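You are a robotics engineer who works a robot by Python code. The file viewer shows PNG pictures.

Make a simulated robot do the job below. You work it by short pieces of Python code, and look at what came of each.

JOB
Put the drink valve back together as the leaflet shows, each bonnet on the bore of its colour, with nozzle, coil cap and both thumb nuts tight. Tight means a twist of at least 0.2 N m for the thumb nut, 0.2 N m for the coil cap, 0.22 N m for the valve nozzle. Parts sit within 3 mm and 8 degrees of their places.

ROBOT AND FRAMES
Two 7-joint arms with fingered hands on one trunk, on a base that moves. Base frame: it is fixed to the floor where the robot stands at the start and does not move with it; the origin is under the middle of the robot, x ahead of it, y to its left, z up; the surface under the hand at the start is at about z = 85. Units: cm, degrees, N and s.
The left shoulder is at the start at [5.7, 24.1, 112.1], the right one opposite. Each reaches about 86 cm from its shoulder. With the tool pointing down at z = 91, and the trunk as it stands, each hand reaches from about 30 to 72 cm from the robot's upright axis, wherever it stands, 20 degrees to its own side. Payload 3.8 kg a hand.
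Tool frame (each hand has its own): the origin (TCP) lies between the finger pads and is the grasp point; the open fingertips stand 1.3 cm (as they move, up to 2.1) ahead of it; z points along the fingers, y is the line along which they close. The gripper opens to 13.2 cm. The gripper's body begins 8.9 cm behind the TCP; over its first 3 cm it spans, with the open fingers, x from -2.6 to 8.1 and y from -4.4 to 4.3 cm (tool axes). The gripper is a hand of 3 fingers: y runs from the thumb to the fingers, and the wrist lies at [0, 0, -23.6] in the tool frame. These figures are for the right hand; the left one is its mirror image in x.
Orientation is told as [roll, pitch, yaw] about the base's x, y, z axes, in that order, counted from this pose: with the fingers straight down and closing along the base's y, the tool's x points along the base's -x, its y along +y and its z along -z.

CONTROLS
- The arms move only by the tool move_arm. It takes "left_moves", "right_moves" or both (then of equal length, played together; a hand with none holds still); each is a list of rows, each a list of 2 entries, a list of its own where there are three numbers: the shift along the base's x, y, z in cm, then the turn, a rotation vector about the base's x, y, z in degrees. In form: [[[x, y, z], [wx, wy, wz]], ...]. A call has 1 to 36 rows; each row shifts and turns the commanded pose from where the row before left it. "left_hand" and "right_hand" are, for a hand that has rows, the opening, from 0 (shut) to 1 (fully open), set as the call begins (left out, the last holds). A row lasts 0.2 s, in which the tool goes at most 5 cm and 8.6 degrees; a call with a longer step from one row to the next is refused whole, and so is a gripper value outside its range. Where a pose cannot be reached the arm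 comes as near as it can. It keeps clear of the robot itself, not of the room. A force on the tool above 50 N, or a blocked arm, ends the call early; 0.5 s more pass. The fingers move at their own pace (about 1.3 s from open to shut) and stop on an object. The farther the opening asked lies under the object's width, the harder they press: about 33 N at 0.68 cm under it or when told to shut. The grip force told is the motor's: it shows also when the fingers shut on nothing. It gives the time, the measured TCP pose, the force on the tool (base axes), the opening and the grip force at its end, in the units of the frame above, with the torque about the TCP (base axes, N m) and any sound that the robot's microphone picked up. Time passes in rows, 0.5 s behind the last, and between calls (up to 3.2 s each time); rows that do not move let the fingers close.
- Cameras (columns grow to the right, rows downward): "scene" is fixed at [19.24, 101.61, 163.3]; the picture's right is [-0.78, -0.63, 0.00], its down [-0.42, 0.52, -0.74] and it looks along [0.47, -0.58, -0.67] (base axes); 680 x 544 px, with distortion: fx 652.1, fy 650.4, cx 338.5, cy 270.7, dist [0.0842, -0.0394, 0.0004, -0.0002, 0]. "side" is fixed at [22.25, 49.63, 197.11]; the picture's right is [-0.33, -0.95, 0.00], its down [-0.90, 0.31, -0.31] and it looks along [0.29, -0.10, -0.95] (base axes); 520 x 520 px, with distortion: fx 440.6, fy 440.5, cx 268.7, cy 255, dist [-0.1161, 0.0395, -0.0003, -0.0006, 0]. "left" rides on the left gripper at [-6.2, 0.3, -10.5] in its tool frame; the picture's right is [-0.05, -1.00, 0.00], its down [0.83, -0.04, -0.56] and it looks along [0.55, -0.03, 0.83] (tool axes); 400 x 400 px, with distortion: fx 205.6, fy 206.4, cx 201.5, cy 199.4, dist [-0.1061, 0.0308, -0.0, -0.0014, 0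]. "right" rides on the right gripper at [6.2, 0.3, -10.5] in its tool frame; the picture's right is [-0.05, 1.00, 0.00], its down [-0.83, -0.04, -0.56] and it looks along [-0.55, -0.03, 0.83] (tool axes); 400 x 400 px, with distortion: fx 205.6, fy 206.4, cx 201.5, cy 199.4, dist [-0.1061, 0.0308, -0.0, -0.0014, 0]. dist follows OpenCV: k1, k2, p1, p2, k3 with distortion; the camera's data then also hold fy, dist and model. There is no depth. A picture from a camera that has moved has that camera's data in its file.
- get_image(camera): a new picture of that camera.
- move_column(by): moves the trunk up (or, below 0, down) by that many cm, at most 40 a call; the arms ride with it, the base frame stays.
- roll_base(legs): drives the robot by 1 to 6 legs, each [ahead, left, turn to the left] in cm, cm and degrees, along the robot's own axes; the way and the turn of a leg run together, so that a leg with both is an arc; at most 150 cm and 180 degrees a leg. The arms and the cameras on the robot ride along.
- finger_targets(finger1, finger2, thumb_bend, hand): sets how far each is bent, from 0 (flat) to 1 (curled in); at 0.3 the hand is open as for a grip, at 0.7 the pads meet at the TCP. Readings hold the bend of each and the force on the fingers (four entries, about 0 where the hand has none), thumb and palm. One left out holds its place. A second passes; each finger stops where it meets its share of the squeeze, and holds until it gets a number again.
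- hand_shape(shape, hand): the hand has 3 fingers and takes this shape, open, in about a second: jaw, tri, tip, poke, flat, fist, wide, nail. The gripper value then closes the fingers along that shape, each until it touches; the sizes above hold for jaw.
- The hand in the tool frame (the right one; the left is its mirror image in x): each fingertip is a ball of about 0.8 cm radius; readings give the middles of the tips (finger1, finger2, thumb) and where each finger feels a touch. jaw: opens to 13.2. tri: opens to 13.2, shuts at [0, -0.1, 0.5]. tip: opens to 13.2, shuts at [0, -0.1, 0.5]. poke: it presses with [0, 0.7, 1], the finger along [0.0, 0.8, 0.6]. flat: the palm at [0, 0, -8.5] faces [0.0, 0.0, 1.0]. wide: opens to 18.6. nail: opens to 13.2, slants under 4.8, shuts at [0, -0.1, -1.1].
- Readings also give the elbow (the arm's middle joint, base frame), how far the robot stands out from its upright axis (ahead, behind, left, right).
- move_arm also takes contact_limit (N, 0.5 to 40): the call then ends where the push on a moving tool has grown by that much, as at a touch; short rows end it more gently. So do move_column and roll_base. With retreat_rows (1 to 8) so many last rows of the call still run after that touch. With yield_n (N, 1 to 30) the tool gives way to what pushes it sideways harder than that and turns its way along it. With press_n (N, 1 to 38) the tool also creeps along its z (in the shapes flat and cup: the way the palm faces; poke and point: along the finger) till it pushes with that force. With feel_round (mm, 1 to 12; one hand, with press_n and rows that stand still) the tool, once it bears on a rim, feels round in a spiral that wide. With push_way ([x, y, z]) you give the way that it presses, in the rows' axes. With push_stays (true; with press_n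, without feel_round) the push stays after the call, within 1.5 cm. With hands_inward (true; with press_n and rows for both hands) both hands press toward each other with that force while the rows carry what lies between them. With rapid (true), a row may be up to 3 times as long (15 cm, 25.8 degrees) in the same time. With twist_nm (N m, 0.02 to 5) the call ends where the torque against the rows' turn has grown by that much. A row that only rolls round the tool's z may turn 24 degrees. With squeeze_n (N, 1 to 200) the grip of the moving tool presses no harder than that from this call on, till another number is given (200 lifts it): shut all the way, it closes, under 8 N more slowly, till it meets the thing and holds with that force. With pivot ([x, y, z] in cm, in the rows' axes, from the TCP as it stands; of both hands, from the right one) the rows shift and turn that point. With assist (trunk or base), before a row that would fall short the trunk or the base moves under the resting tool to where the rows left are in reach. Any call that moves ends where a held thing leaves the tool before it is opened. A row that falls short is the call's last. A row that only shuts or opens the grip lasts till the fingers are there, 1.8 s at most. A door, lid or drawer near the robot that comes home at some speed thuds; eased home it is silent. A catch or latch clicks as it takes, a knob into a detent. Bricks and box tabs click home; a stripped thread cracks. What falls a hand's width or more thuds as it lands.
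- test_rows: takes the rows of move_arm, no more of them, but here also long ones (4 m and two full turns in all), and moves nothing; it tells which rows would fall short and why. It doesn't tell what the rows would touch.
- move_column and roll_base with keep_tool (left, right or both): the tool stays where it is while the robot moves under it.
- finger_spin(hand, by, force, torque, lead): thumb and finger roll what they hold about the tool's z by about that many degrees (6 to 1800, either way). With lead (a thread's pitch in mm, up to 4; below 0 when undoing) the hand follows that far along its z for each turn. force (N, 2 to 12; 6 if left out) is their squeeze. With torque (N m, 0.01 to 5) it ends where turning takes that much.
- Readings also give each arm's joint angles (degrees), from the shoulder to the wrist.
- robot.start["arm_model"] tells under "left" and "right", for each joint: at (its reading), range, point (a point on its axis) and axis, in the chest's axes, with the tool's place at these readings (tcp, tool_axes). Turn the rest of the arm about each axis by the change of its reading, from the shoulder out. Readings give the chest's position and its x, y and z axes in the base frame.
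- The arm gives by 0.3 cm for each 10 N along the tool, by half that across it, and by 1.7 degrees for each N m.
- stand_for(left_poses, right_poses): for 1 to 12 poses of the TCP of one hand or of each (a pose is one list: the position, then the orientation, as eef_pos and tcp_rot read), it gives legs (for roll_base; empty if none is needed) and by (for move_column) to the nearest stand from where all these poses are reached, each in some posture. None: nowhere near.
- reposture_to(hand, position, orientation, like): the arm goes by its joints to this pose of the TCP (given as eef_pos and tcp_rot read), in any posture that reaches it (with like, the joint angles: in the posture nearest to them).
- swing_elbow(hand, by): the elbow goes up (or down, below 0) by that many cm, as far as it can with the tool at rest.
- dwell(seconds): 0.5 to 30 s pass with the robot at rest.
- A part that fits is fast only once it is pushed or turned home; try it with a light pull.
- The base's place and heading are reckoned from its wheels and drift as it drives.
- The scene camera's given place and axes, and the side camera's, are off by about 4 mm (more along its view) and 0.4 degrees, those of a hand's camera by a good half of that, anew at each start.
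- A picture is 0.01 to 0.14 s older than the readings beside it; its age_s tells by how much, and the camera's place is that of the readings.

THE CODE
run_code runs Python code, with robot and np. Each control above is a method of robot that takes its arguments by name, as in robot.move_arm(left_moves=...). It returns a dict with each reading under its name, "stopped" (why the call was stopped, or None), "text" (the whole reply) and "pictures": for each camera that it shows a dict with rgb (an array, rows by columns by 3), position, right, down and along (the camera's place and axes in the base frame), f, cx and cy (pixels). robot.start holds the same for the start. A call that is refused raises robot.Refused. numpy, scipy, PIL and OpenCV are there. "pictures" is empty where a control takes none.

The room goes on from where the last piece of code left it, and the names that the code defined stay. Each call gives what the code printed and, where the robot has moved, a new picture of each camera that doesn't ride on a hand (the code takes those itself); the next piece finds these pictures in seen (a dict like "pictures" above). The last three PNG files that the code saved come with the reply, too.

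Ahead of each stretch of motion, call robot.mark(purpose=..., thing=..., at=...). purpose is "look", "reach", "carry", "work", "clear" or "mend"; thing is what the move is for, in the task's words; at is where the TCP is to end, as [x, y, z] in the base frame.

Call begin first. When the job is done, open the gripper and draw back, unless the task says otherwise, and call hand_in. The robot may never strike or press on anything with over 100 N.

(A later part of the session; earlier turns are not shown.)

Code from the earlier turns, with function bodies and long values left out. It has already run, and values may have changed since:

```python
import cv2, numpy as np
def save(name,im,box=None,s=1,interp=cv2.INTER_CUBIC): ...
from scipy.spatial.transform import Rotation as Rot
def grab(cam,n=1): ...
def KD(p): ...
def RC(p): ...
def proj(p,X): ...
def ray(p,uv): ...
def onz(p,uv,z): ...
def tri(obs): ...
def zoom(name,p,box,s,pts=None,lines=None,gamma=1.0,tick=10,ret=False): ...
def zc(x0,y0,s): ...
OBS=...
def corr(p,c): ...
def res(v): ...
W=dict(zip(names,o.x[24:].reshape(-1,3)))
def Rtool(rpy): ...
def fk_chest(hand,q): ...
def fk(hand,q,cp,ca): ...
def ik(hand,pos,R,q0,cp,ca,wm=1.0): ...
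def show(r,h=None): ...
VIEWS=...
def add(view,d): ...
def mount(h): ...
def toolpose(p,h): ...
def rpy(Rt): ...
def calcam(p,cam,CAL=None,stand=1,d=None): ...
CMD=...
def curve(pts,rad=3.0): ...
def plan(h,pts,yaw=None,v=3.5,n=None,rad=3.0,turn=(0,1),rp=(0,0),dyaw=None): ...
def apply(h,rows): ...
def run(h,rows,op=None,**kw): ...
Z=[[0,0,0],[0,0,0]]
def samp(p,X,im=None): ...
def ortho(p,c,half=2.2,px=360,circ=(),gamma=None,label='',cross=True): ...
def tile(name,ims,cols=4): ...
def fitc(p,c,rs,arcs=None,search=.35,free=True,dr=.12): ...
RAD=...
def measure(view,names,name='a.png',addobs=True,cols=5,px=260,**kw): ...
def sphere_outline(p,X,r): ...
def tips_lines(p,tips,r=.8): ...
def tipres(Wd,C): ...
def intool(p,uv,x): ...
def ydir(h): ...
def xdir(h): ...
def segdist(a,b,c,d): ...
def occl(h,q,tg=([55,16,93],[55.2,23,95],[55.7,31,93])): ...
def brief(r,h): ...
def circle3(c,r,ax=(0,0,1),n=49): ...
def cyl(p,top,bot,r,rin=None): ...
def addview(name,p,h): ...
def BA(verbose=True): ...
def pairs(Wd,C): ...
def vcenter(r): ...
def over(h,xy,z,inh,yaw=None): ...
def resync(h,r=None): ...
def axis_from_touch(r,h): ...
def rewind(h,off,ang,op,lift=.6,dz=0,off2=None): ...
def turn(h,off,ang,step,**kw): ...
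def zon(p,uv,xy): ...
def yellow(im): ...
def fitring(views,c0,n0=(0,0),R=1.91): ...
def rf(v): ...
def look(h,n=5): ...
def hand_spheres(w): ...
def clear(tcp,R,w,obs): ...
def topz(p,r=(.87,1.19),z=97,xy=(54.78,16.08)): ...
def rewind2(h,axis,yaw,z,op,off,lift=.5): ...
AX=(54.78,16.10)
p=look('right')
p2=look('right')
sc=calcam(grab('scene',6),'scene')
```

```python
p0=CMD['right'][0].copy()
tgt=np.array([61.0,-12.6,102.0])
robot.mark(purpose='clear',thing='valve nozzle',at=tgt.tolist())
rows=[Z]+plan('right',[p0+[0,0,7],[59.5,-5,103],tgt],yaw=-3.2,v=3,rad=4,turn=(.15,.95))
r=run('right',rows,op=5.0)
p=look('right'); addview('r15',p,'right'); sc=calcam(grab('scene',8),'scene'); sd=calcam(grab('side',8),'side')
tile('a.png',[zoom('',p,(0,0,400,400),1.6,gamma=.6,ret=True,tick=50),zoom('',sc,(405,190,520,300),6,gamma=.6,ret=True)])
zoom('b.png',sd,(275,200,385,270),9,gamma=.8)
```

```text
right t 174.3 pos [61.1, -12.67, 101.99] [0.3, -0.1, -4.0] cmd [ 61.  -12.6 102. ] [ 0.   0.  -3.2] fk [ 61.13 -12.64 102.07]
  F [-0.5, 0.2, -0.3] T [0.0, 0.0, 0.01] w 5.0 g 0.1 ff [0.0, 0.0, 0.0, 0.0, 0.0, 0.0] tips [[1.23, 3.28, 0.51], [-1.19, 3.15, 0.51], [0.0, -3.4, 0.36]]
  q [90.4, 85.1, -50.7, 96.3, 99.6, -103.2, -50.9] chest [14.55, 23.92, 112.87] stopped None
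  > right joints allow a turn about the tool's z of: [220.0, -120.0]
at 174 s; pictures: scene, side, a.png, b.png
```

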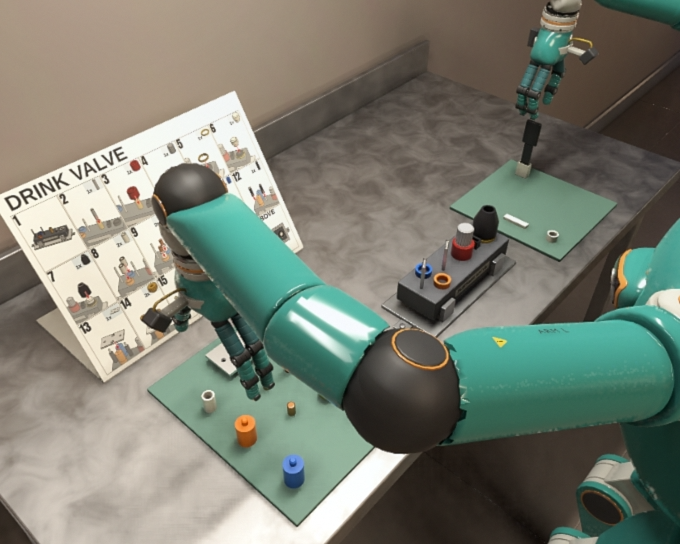

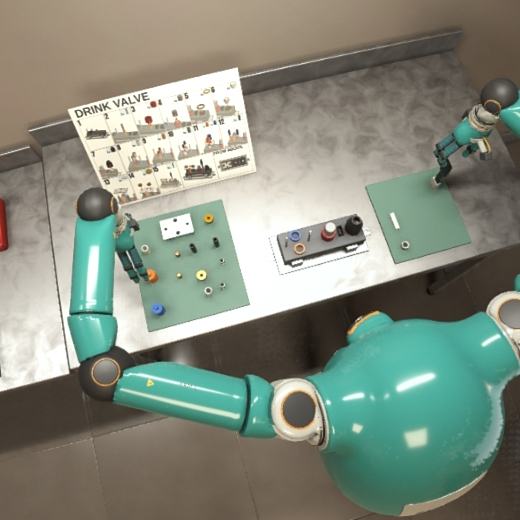

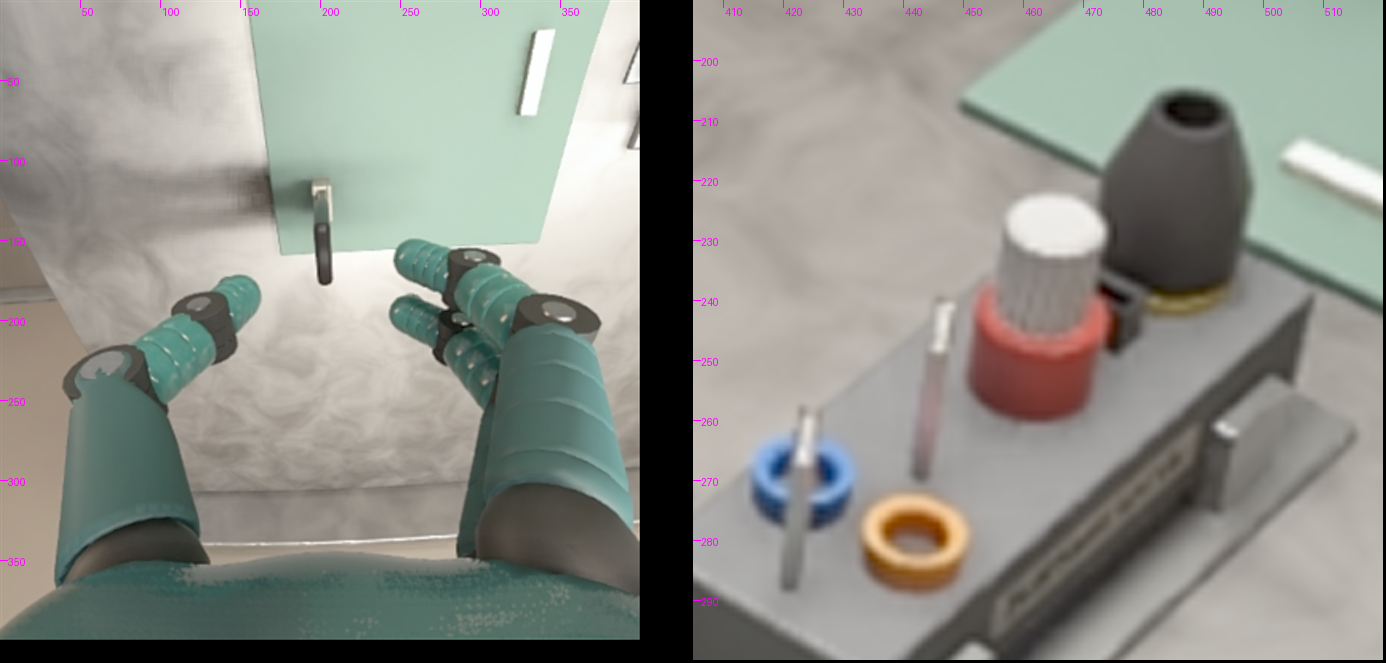

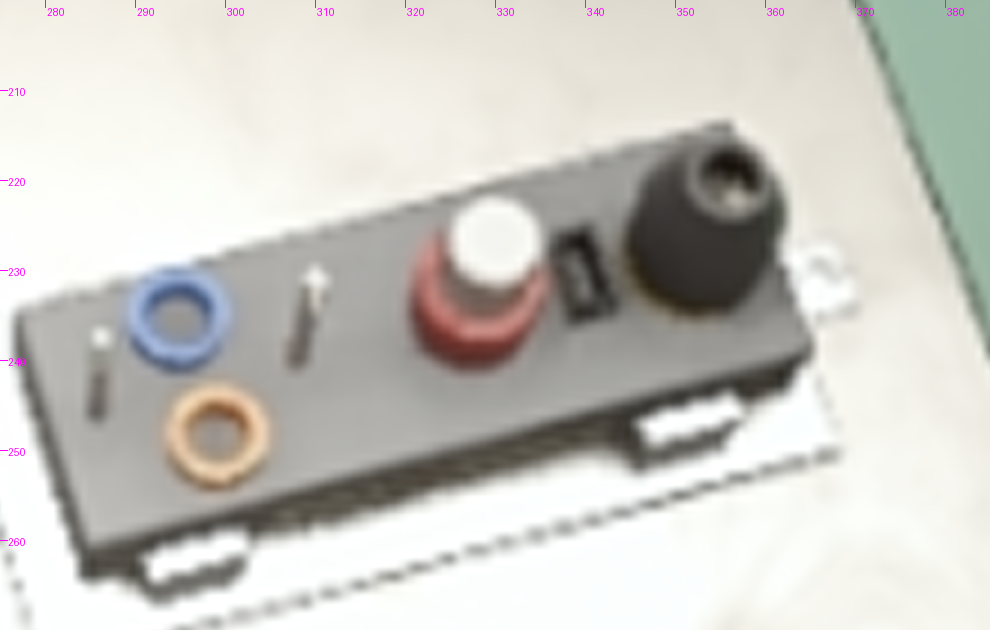

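```python
print('nozzle top',tri([(sc,(488.2,208.2)),(sd,(355.5,219.8))]),'on mat',tri([(sc,OBS['nozzle']['scene']),(sd,OBS['nozzle']['side'])]))
def Rh(yaw,roll=0): return Rtool([0,0,yaw])@Rot.from_euler('x',roll,degrees=True).as_matrix()
def planR(h,pts,yaw,roll=0,**kw):
    e=rpy(Rh(yaw,roll)); return plan(h,pts,yaw=e[2],rp=(e[0],e[1]),**kw)
p=look('left'); print(p['tcp'],rpy(p['Rt']))
tgt=np.r_[W['sleeveA'][:2],91.8]
robot.mark(purpose='reach',thing='sleeve',at=tgt.tolist())
r=run('left',planR('left',[tgt+[0,0,3],tgt],86.8,-2,v=2.2,rad=3),op=2.6)
p=look('left'); addview('l4',p,'left')
RAD.update({'sleeveA':[.6,.92],'sleeveB':[.6,.92]})
measure('l4',['sleeveA','plH1','plH2','plH3','plH4','pistonA'],'b.png',search=.25,cols=6)
save('a.png',zoom('',p,(0,50,400,330),3.5,gamma=.7,ret=True,tick=20,lines=tips_lines(p,r['left_fingertips'])))
```

```text
nozzle top (array([54.676, 16.423, 97.1  ]), [array([0.04, 0.02]), array([-0.01, -0.02])]) on mat (array([60.112, -6.436, 91.012]), [array([-0.18, -0.08]), array([0.07, 0.12])])
[ 63.952  69.054 101.011] [-0.207  0.171 86.946]
left t 176.2 pos [68.48, 68.92, 91.74] [2.0, -0.1, 86.8] cmd [68.32 69.03 91.8 ] [ 2.   0.  86.8] fk [68.49 69.01 91.8 ]
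  F [0.0, 0.3, -0.1] T [-0.01, 0.0, -0.03] w 3.48 g 3.8 ff [0.1, 0.0, 0.0, 0.0, 0.1, 0.1] tips [[-1.27, 2.37, 0.56], [1.15, 2.33, 0.6], [0.06, -3.1, 0.51]]
  q [104.1, 78.8, -90.5, 68.9, -74.4, 83.0, 8.0] chest [14.55, 23.93, 112.87] stopped None
  > left joints allow a turn about the tool's z of: [180.0, -160.0]
sleeveA [68.4  68.88 88.67] d [ 0.07 -0.15] r [0.64 0.91]
plH1 [72.39 62.34 87.23] d [ 0.09 -0.2 ] r [0.33]
plH2 [72.03 56.27 87.23] d [ 0.1  -0.28] r [0.31]
plH3 [74.03 59.21 87.23] d [ 0.09 -0.21] r [0.48]
plH4 [70.35 59.41 87.23] d [ 0.11 -0.24] r [0.5]
pistonA [64.58 61.19 87.61] d [ 0.03 -0.19] r [0.48]
at 176 s; pictures: scene, side, b.png, a.png
```

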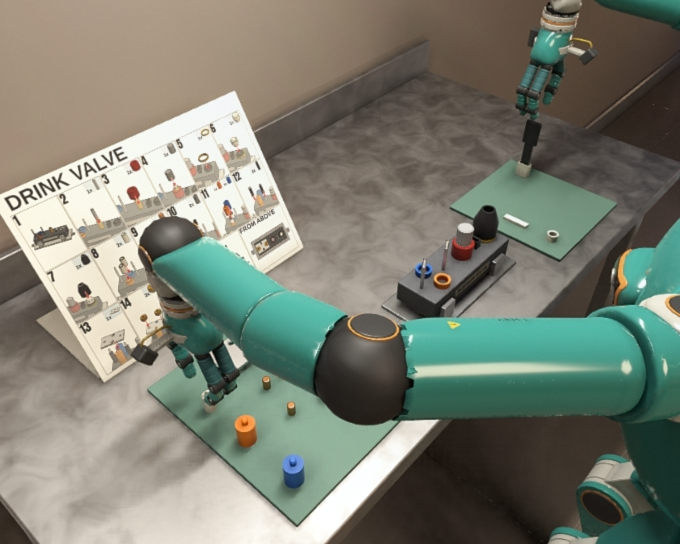

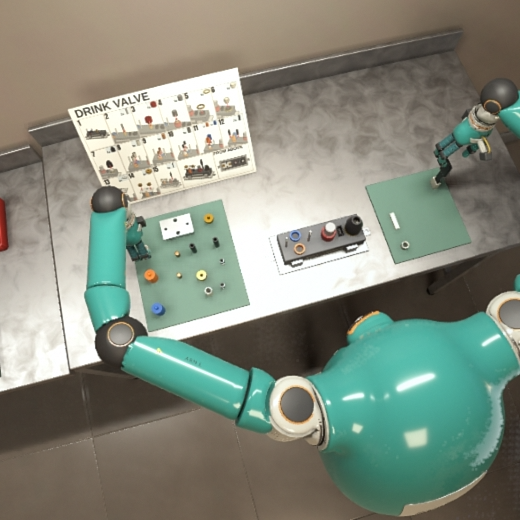

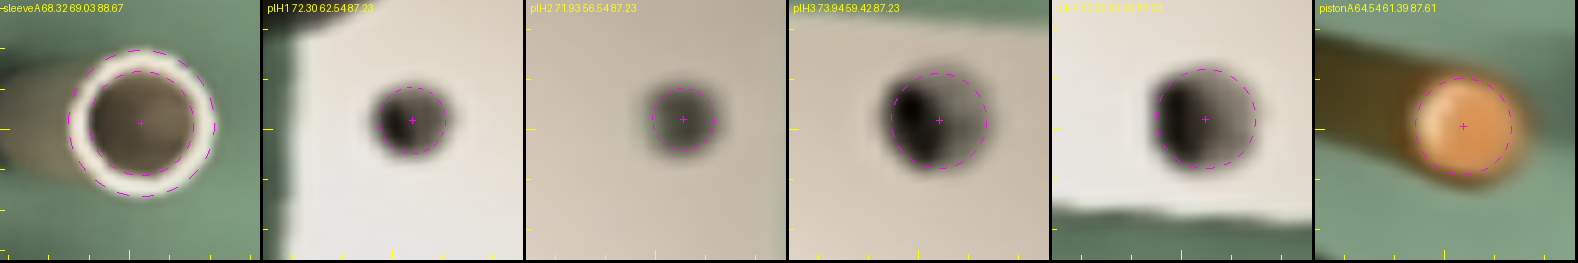

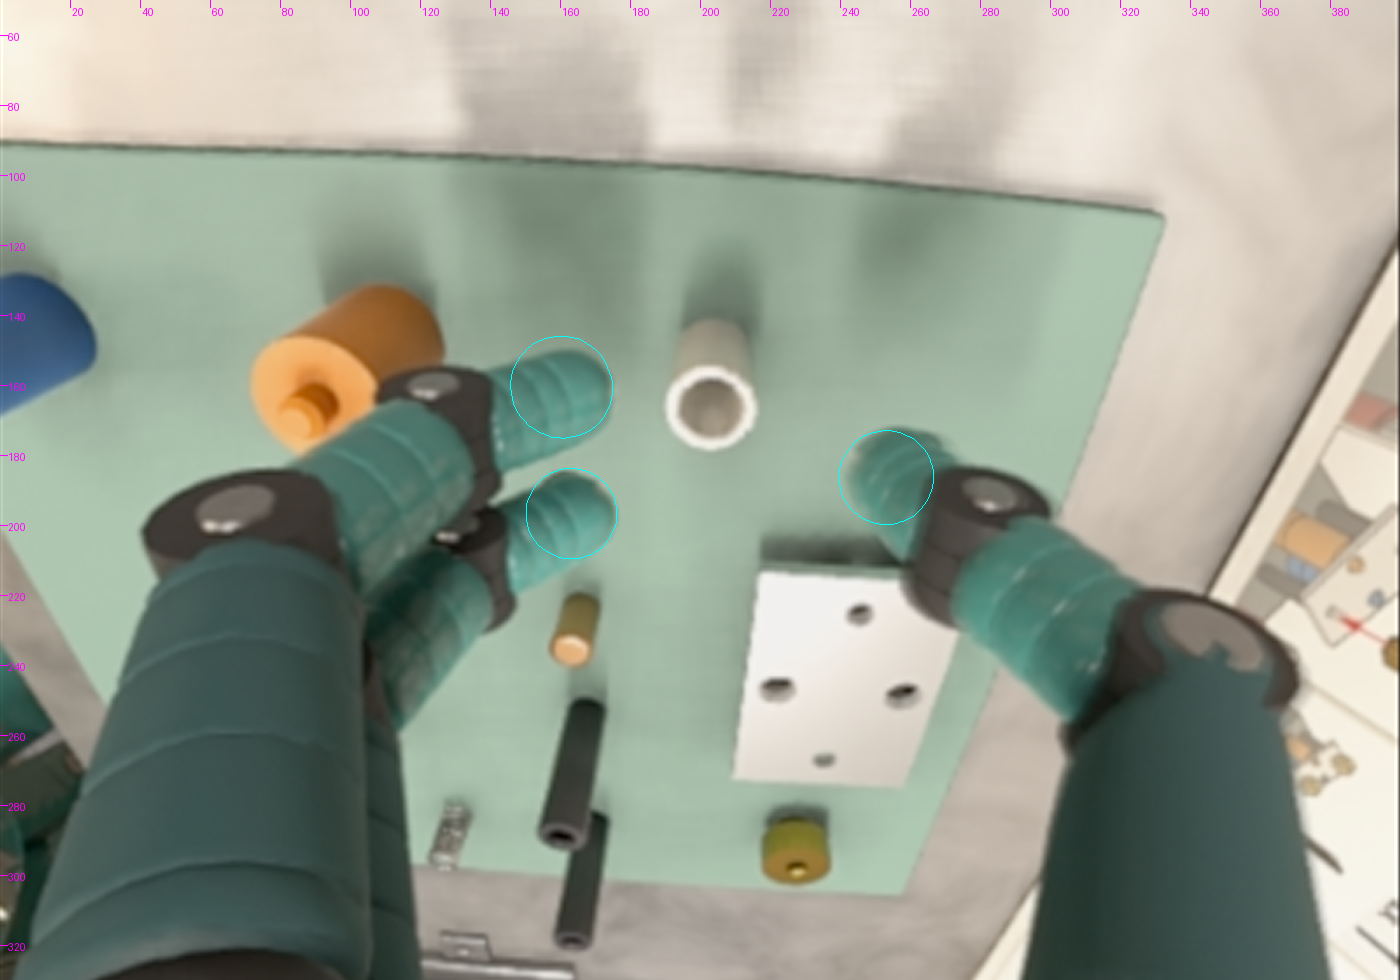

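```python
add('r10',{'boss':proj(calcam(VIEWS['r10']['p'],'right'),[54.745,15.955,91.868])[0]})
for k in list(VIEWS):
    if not any(k in o for o in OBS.values()): del VIEWS[k]
for n in('plT',): OBS.pop(n,None)
BA(['sleeveA','sleeveB','pistonA','pistonB','springA','springB','orange','blue','spacerA','spacerB','nutA','nutB','plH1','plH2','plH3','plH4','boss','bblue','borange','studL','studR','bodyNL','nozzle','tube'])
sc=calcam(sc,'scene'); sd=calcam(sd,'side')
Nz=np.r_[W['boss'][:2],96.8]
L=lambda q:[proj(q,circle3(Nz,1.19)),proj(q,circle3(Nz,.87)),proj(q,circle3(Nz-[0,0,5.16],2.1)),proj(q,circle3(np.r_[Nz[:2],91.2],2.19)),proj(q,circle3(np.r_[W['tube'][:2],96.9],1.17))]
tile('a.png',[zoom('',q,b,s,gamma=.55,ret=True,lines=L(q) if k else None) for k in(0,1) for q,b,s in[(sc,(452,198,505,250),9),(sd,(320,208,368,243),10)]],4)
```

```text
scene [-0.121  0.01   0.438  0.055  0.348 -0.212] sd [0.16 0.11 0.2  0.08 0.11 0.05]
side [-0.11   0.171  0.122  0.191 -0.261 -0.065] sd [0.25 0.24 0.14 0.11 0.13 0.06]
right [-0.073 -0.092 -0.023  0.071 -0.234  0.017] sd [0.04 0.03 0.06 0.08 0.11 0.08]
left [ 0.252  0.079  0.38   0.183  0.107 -0.209] sd [0.04 0.05 0.05 0.11 0.11 0.08]
cost 72.9 551 {'r10': [0.04, 0.08, -0.02, 0.0, -0.0, 0.0], 'r11': [-0.06, 0.0, -0.0, 0.0, 0.0, -0.0], 'r13': [0.05, 0.01, 0.0, 0.0, -0.0, -0.0], 'l4': [-0.04, 0.07, -0.06, 0.01, 0.01, -0.0]}
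nozzle   [60.05 -6.45 91.03] sd [0.04 0.05 0.08] {}
boss     [54.79 16.08 91.9 ] sd [0.03 0.04 0.08] {}
tube     [55.21 22.87 94.78] sd [0.05 0.05 0.09] {}
bblue    [57.54 30.96 92.05] sd [0.03 0.04 0.07] {}
borange  [53.84 31.17 92.06] sd [0.03 0.04 0.07] {}
studR    [55.53 28.1  97.24] sd [0.05 0.04 0.09] {}
studL    [55.86 34.15 97.24] sd [0.06 0.07 0.09] {}
bodyNL   [52.24 35.58 90.86] sd [0.06 0.08 0.07] {}
nutA     [71.53 50.6  87.42] sd [0.05 0.06 0.08] {}
nutB     [56.74 56.91 87.42] sd [0.04 0.05 0.08] {}
spacerA  [63.88 50.65 90.42] sd [0.05 0.05 0.08] {}
spacerB  [64.27 56.85 90.42] sd [0.05 0.05 0.08] {}
springA  [58.61 50.76 87.9 ] sd [0.05 0.06 0.11] {}
springB  [52.42 52.56 87.91] sd [0.05 0.06 0.11] {}
pistonA  [64.56 61.36 87.64] sd [0.04 0.05 0.08] {}
pistonB  [58.7  62.48 87.64] sd [0.04 0.04 0.08] {}
sleeveA  [68.35 69.   88.7 ] sd [0.04 0.05 0.07] {}
sleeveB  [51.89 56.32 88.7 ] sd [0.04 0.05 0.07] {}
orange   [60.64 69.39 89.33] sd [0.04 0.05 0.07] {}
blue     [51.6  69.88 89.33] sd [0.04 0.04 0.07] {}
plH1     [72.31 62.51 87.28] sd [0.05 0.05 0.08] {}
plH2     [71.94 56.52 87.28] sd [0.05 0.05 0.08] {}
plH3     [73.94 59.4  87.28] sd [0.05 0.05 0.08] {}
plH4     [70.28 59.62 87.28] sd [0.05 0.05 0.08] {}
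at 176 s; pictures: a.png
```

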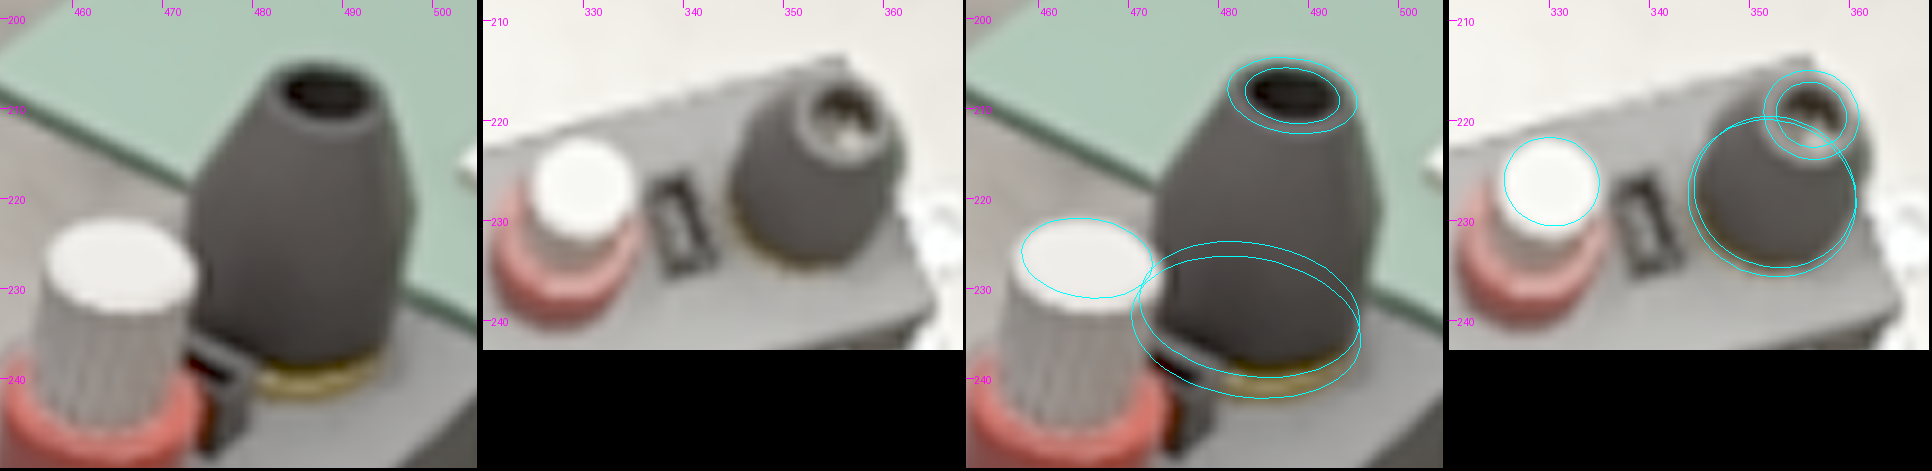

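```python
def pick(h,c,r,depth,sq,thing,yaw,roll=-2,op=0,extra=.06,still=2):
    R=Rh(yaw,roll); tgt=np.array([c[0],c[1],c[2]-depth])-R@np.array([0,vcenter(r)+extra,.45])
    robot.mark(purpose='reach',thing=thing,at=tgt.tolist())
    rr=run(h,planR(h,[np.r_[tgt[:2],min(tgt[2]+2,CMD[h][0][2]-.5)],tgt],yaw,roll,v=1.3,rad=1))
    rr=run(h,[Z]*still,op=op,squeeze_n=sq); return rr
def carry(h,via,xy,ztop,inh,thing,yaw,roll=-2,v=3.2,rad=4,turn=(.1,.8)):
    R=Rh(yaw,roll); tgt=np.array([xy[0],xy[1],ztop])-R@inh
    robot.mark(purpose='carry',thing=thing,at=tgt.tolist())
    p0=CMD[h][0]; pts=[np.r_[p0[:2],via[0]]]+[np.array(q,float) for q in via[1:-1]]+[np.r_[tgt[:2],via[-1]],tgt]
    rows=planR(h,pts,yaw,roll,v=v,rad=rad,turn=turn); t=robot.test_rows(**{h+'_moves':rows})['text']
    assert 'every row is in reach' in t,t
    return run(h,rows)
def held(p,inh,rs,**kw):
    c,r_=fitc(p,p['tcp']+p['Rt']@inh,rs,**kw); i=p['Rt'].T@(c-p['tcp']); print('held top',c.round(2),r_.round(2),'in hand',i.round(2)); return c,i
p=look('left'); c,rs=fitc(p,W['sleeveA'],[.62,.91],search=.3); print(c,rs)
r=pick('left',c,.91,.7,6,'sleeve',86.8)
p=look('left'); c,inh=held(p,p['Rt'].T@(c-p['tcp']),[.62,.91],search=.3); print(axis_from_touch(r,'left'))
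tile('a.png',[zoom('',p,(150,130,260,230),6,gamma=.7,ret=True,lines=cyl(p,c,85.85,.91))])
```

```text
[68.396 68.902 88.699] [0.642 0.904]
left t 177.4 pos [68.74, 68.84, 88.56] [2.0, -0.1, 86.8] cmd [68.72 68.88 88.44] [ 2.   0.  86.8] fk [68.73 68.81 88.46]
  F [0.4, -0.1, -1.0] T [-0.05, 0.01, 0.04] w 2.72 g 0.0 ff [0.1, 0.1, 0.0, 0.0, 0.0, 0.0] tips [[-1.11, 2.08, 0.51], [1.18, 2.06, 0.45], [0.01, -2.35, 0.49]]
  q [100.7, 77.1, -90.7, 68.2, -74.7, 79.4, 8.0] chest [14.56, 23.93, 112.87] stopped None
  > left joints allow a turn about the tool's z of: [180.0, -170.0]
left t 178.9 pos [68.74, 68.84, 88.57] [2.0, -0.1, 86.8] cmd [68.72 68.88 88.44] [ 2.   0.  86.8] fk [68.73 68.8  88.48]
  F [0.3, -0.6, 0.3] T [-0.02, -0.01, -0.01] w 0.81 g 3.9 ff [2.9, 1.5, 0.0, 0.0, 4.1, 0.1] tips [[-1.15, 1.4, 0.57], [1.19, 1.32, 0.48], [0.03, -1.15, 0.42]]
  q [100.7, 77.1, -90.7, 68.2, -74.7, 79.4, 8.1] chest [14.55, 23.92, 112.87] stopped None
  > left_mean force: [-0.04, -0.06, 0.02]
  > left_touch: [[-0.75, 1.06, 0.49], [0.61, 0.95, 0.49], [-0.1, -0.45, 0.44]]
  > right_mean force: [-0.16, -0.06, -0.01]
  > left joints allow a turn about the tool's z of: [180.0, -170.0]
held top [68.3  68.86 88.7 ] [0.65 0.89] in hand [-0.01  0.35 -0.17]
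[-0.116  0.438]
at 179 s; pictures: scene, side, a.png
```

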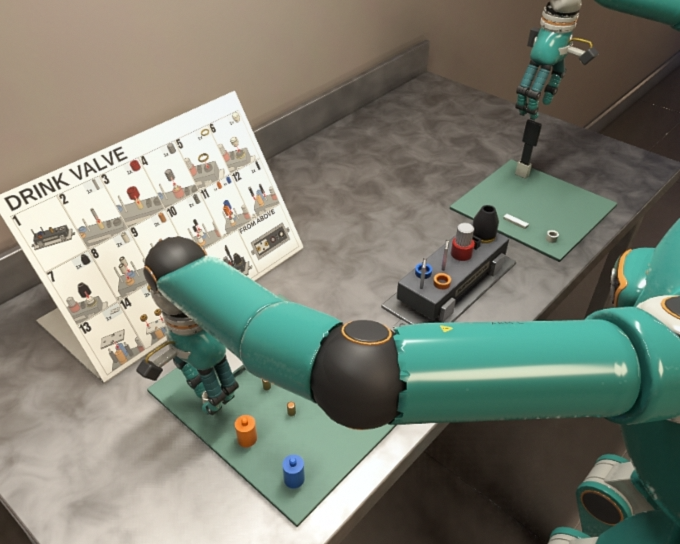

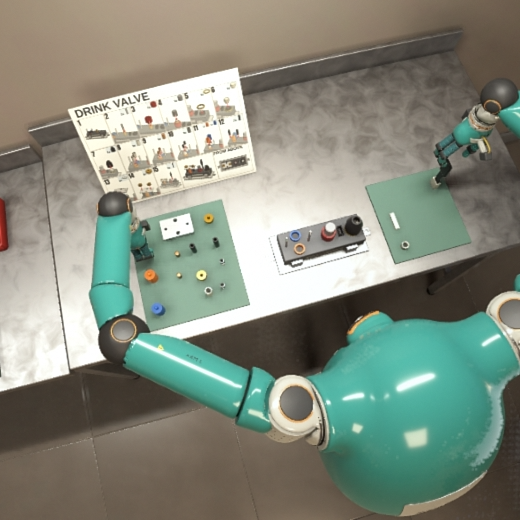

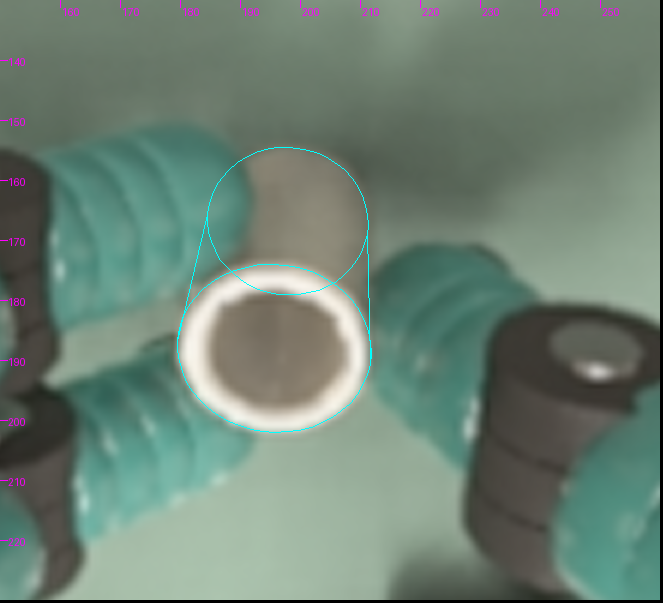

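```python
r=carry('left',[97,[56,40,101.3],101.3],W['borange'],92.06+.7+2.85,inh,'sleeve',86.8,rad=3.5)
p=look('left'); addview('l5',p,'left'); sc=calcam(grab('scene',6),'scene')
c,inh=held(p,inh,[.63,.9],search=.2)
cb,_=fitc(p,c-[0,0,2.85],[.9],arcs=[(85,215)],search=.2,free=False); print('bottom',cb)
ct,rt=fitc(p,W['borange'],[.95,1.37],arcs=[(110,250),(80,230)],search=.3); print('bore',ct,rt)
tile('a.png',[zoom('',p,(150,115,290,230),6,gamma=.7,ret=True,lines=cyl(p,c,cb,.9)+[proj(p,circle3(ct,x)) for x in rt]),zoom('',p,(150,115,290,230),6,gamma=.7,ret=True)])
```

```text
left t 183.1 pos [54.16, 30.98, 95.24] [1.8, 0.3, 86.8] cmd [54.18 31.15 95.43] [ 2.   0.  86.8] fk [54.22 31.1  95.09]
  F [0.2, -0.2, -0.5] T [0.04, 0.0, -0.02] w 0.8 g 5.7 ff [3.2, 2.3, 0.1, 0.1, 4.9, 0.0] tips [[-1.18, 1.42, 0.45], [1.17, 1.24, 0.52], [0.03, -1.15, 0.42]]
  q [121.7, 55.1, -87.9, 112.2, -73.0, 79.4, 77.4] chest [14.67, 24.01, 112.4] stopped None
  > left_touch: [[-0.71, 0.83, 0.48], [0.57, 0.78, 0.49], [-0.16, -0.51, 0.47]]
  > left joints allow a turn about the tool's z of: [250.0, -100.0]
held top [53.88 31.11 95.4 ] [0.67 0.92] in hand [-0.03  0.29 -0.17]
bottom [53.85  31.073 92.549]
bore [53.83  31.352 92.057] [0.866 1.248]
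at 183 s; pictures: scene, side, a.png
```

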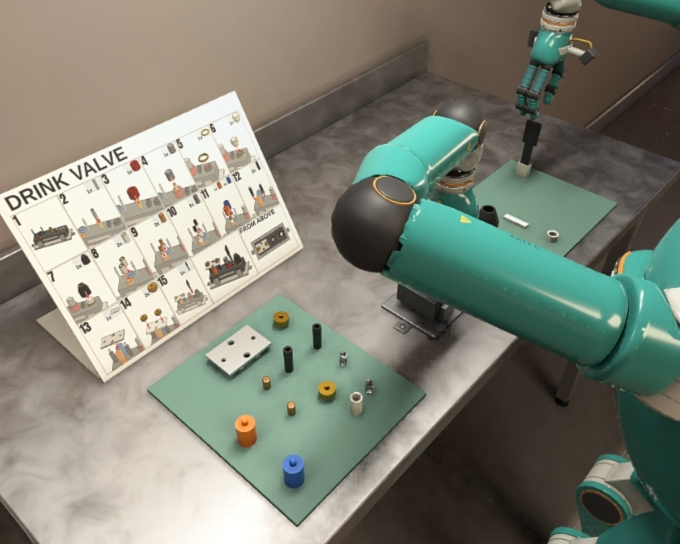

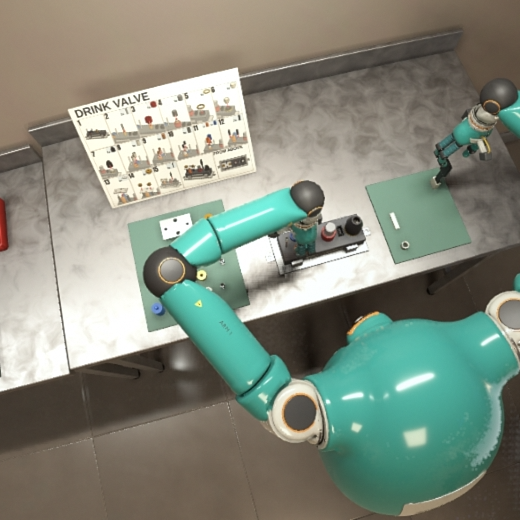

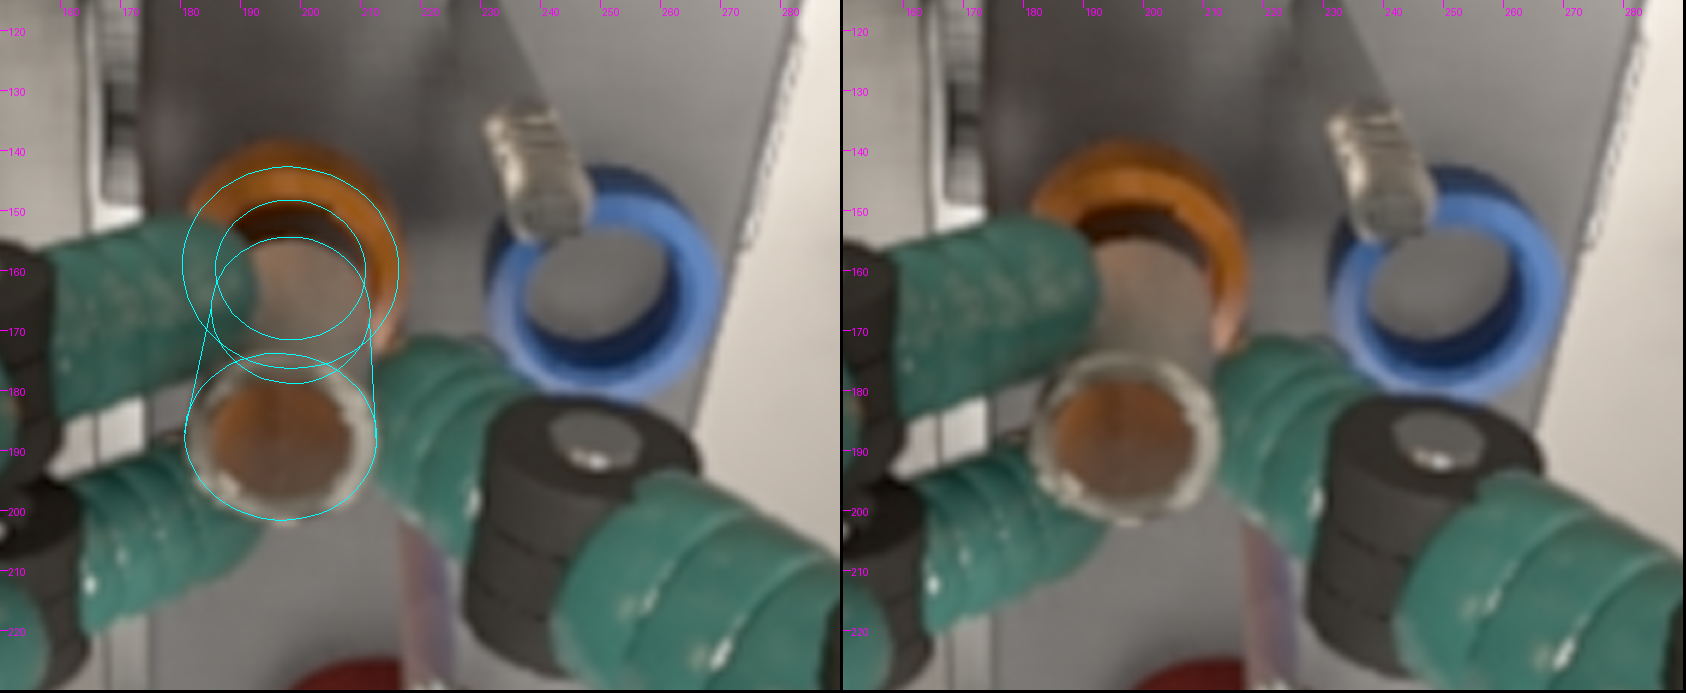

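```python
cB,rB=fitc(p,W['bblue'],[.96,1.37],arcs=[(-180,180),(-110,110)],search=.3); print('blue',cB,rB,(cB-W['bblue']).round(2))
ct,rt=fitc(p,W['borange'],[.96,1.37],arcs=[(130,240),(85,130)],search=.3,free=False); print('orange',ct,(ct-W['borange']).round(2))
cs_,rs_=fitc(p,W['studL'],[.24],search=.3); print('stud',cs_,rs_,(cs_-W['studL']).round(2),onz(p,(241.7,151),W['studL'][2])-W['studL'])
tile('a.png',[ortho(p,W['bblue'],2,400,[(cB[0],cB[1],x) for x in rB]),ortho(p,W['borange'],2,400,[(ct[0],ct[1],x) for x in rt]),ortho(p,W['studL'],1,400,[(cs_[0],cs_[1],rs_[0])])])
```

```text
blue [57.484 31.065 92.054] [0.907 1.325] [-0.05  0.11  0.  ]
orange [53.8   31.246 92.057] [-0.04  0.07  0.  ]
stud [55.813 34.047 97.241] [0.253] [-0.05 -0.11  0.  ] [-0.004 -0.116  0.   ]
at 183 s; pictures: a.png
```

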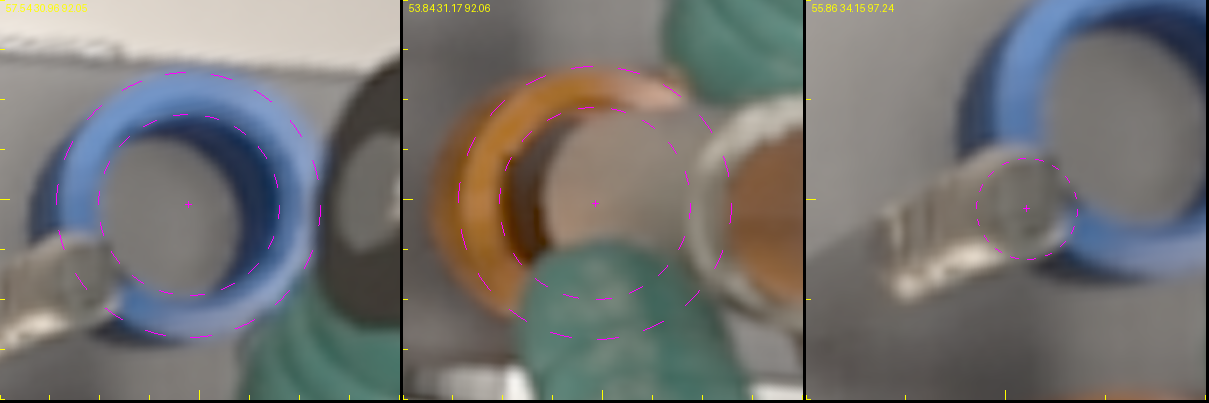

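```python
pts=[W[k] for k in('bodyFL','bodyNL','bodyFR','bodyNR','studR','studL','screwL')]
zoom('a.png',p,(130,0,330,330),4.5,gamma=.6,pts=proj(p,pts),lines=[proj(p,circle3(np.r_[W['tube'][:2],96.85],1.17)),proj(p,circle3(Nz,1.19)),proj(p,circle3(np.r_[W['tube'][:2],91.0],1.79))])
print(proj(p,pts))
```

```text
[[286.566 101.064]
 [173.988  91.907]
 [235.91  292.093]
 [176.941 288.6  ]
 [224.755 250.877]
 [242.088 148.298]
 [229.722  47.481]]
at 183 s; pictures: a.png
```

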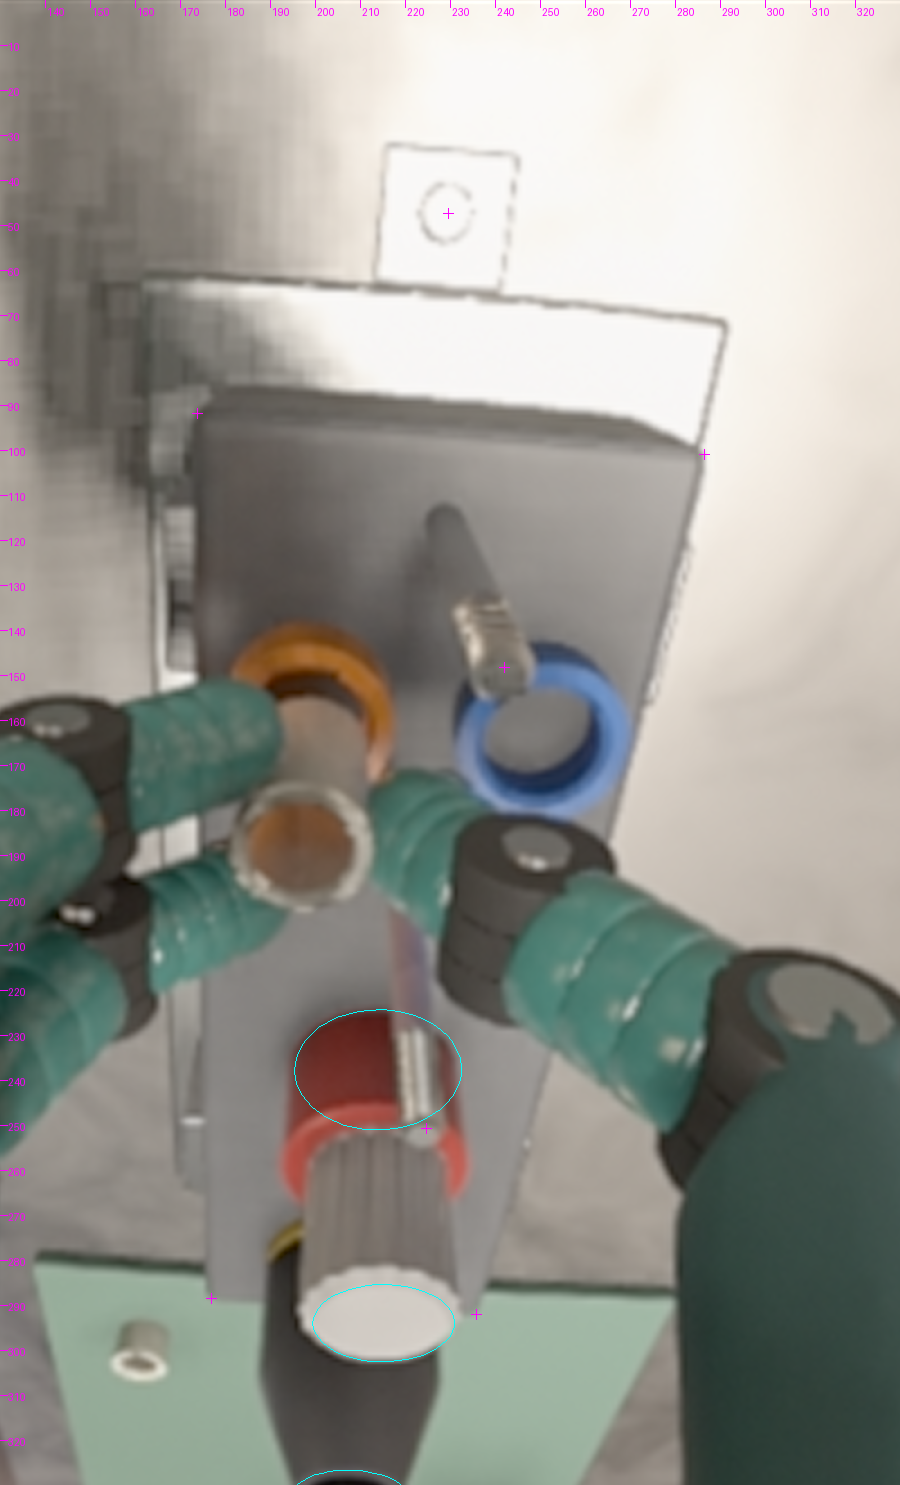

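```python
add('l5',{'bblue':proj(p,cB)[0],'studL':(241.6,151),'studR':(223.9,252.2),'screwL':(229.2,47.3),'bodyFL':(286.3,101),'bodyNR':(176.2,289.5)})
def insert(h,d,zend,thing,lim=4,v=.25,d2=None,first=.35,**kw):
    p0=CMD[h][0].copy(); a=p0+[d[0],d[1],-first]; d2=d if d2 is None else d2; tgt=np.array([p0[0]+d2[0],p0[1]+d2[1],zend])
    robot.mark(purpose='carry',thing=thing,at=tgt.tolist())
    return run(h,plan(h,[a,tgt],v=v,rad=.15),contact_limit=lim,**kw)
r=insert('left',(-.05,.12),93.2,'sleeve')
p=look('left'); print(p['tcp']); c,inh=held(p,inh,[.63,.9],search=.25)
tile('a.png',[zoom('',p,(150,125,290,235),6,gamma=.7,ret=True)])
```

```text
left t 185.9 pos [54.17, 31.18, 93.6] [1.8, 0.3, 86.8] cmd [54.11 31.18 93.2 ] [ 1.9  0.4 86.8] fk [54.2  31.3  93.44]
  F [0.0, -0.2, 1.4] T [-0.01, 0.04, 0.01] w 0.88 g 6.5 ff [4.0, 2.7, 0.1, 0.0, 5.3, 0.1] tips [[-1.21, 1.28, 0.49], [1.17, 1.24, 0.52], [0.03, -1.15, 0.42]]
  q [120.0, 54.9, -88.7, 112.8, -75.0, 78.0, 77.9] chest [14.65, 24.01, 112.4] stopped stopped in row 10 (left hand): the force on the tool changed by as much as was asked; the commanded pose now lies on the row's line, as far along as the tool got
  > left_touch: [[-0.75, 0.9, 0.52], [0.61, 0.89, 0.54], [-0.06, -0.51, 0.36]]
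  > left joints allow a turn about the tool's z of: [250.0, -130.0]
  > stopped in row 10 (left hand): the force on the tool changed by as much as was asked; the commanded pose now lies on the row's line, as far along as the tool got
[54.117 31.275 93.544]
held top [53.85 31.18 93.73] [0.67 0.88] in hand [ 0.11  0.27 -0.17]
at 186 s; pictures: scene, side, a.png
```

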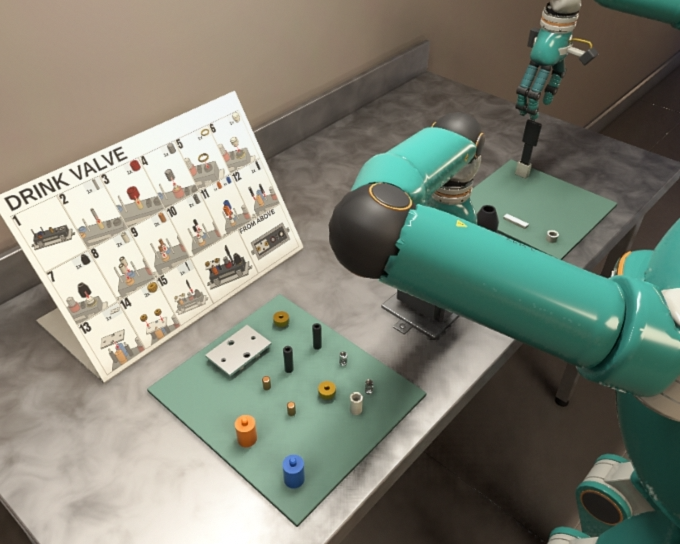

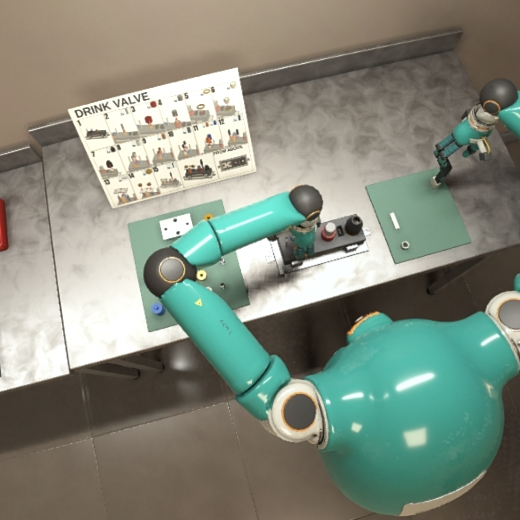

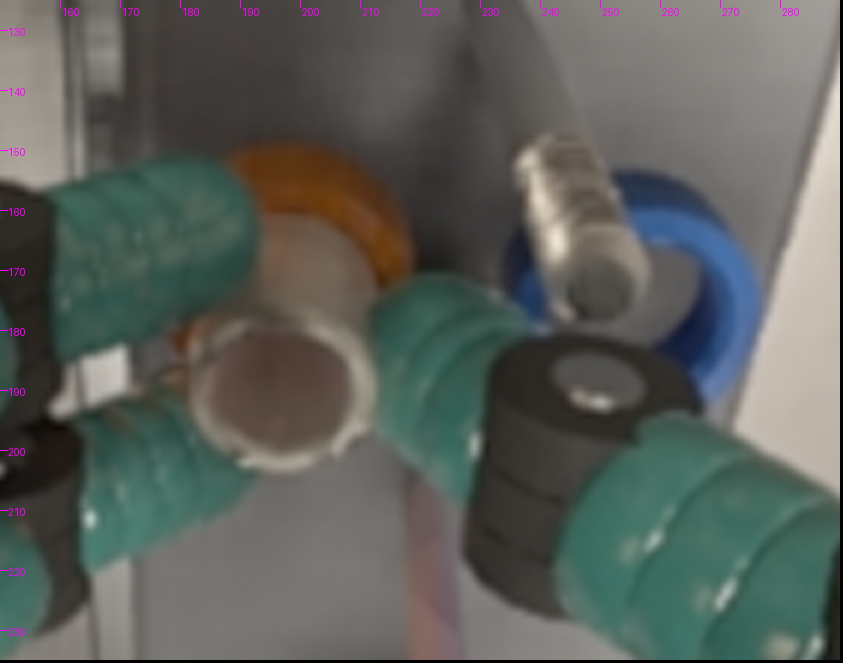

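```python
def goto(h,zup,tgt,thing,yaw,op,roll=-2,via=(),v=3.2,rad=2.5,turn=(.2,.9),pre=1,zin=3.0):
    p0=CMD[h][0].copy(); tgt=np.array(tgt,float)
    robot.mark(purpose='reach',thing=thing,at=tgt.tolist())
    rows=[Z]*pre+planR(h,[np.r_[p0[:2],zup]]+[np.array(q,float) for q in via]+[tgt+[0,0,zin],tgt],yaw,roll,v=v,rad=rad,turn=turn)
    t=robot.test_rows(**{h+'_moves':rows})['text']; assert 'every row is in reach' in t,t
    return run(h,rows,op=op)
R=Rh(86.8,-2)
r=goto('left',101.5,np.r_[W['sleeveB'][:2],91.6]-R@[0,.3,0],'sleeve',86.8,2.2,via=[[53.5,40,101]],zin=3.5)
p=look('left'); addview('l6',p,'left'); sc=calcam(grab('scene',6),'scene'); sd=calcam(grab('side',6),'side')
c,rs=fitc(p,W['sleeveB'],[.63,.91],search=.3); print(c,rs); add('l6',{'sleeveB':proj(p,c)[0]})
tile('a.png',[zoom('',p,(130,110,290,260),4,gamma=.7,ret=True,lines=cyl(p,c,85.85,.91)),zoom('',sc,(405,225,475,300),8,gamma=.6,ret=True,lines=cyl(sc,np.r_[W['borange'][:2],93.85],92.06,.91))])
```

```text
left t 190.2 pos [52.28, 56.25, 91.56] [1.9, -0.2, 86.8] cmd [52.19 56.3  91.59] [ 2.   0.  86.8] fk [52.26 56.21 91.52]
  F [-0.4, -0.4, -0.1] T [0.04, 0.0, -0.02] w 2.2 g 0.0 ff [0.0, 0.1, 0.1, 0.0, 0.0, 0.0] tips [[-1.23, 1.89, 0.51], [1.19, 1.89, 0.53], [-0.02, -1.96, 0.49]]
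  q [109.9, 95.8, -91.8, 123.1, -79.2, 77.7, 45.7] chest [14.66, 23.98, 112.41] stopped None
  > left joints allow a turn about the tool's z of: [210.0, -120.0]
[51.914 56.339 88.701] [0.656 0.896]
at 190 s; pictures: scene, side, a.png
```

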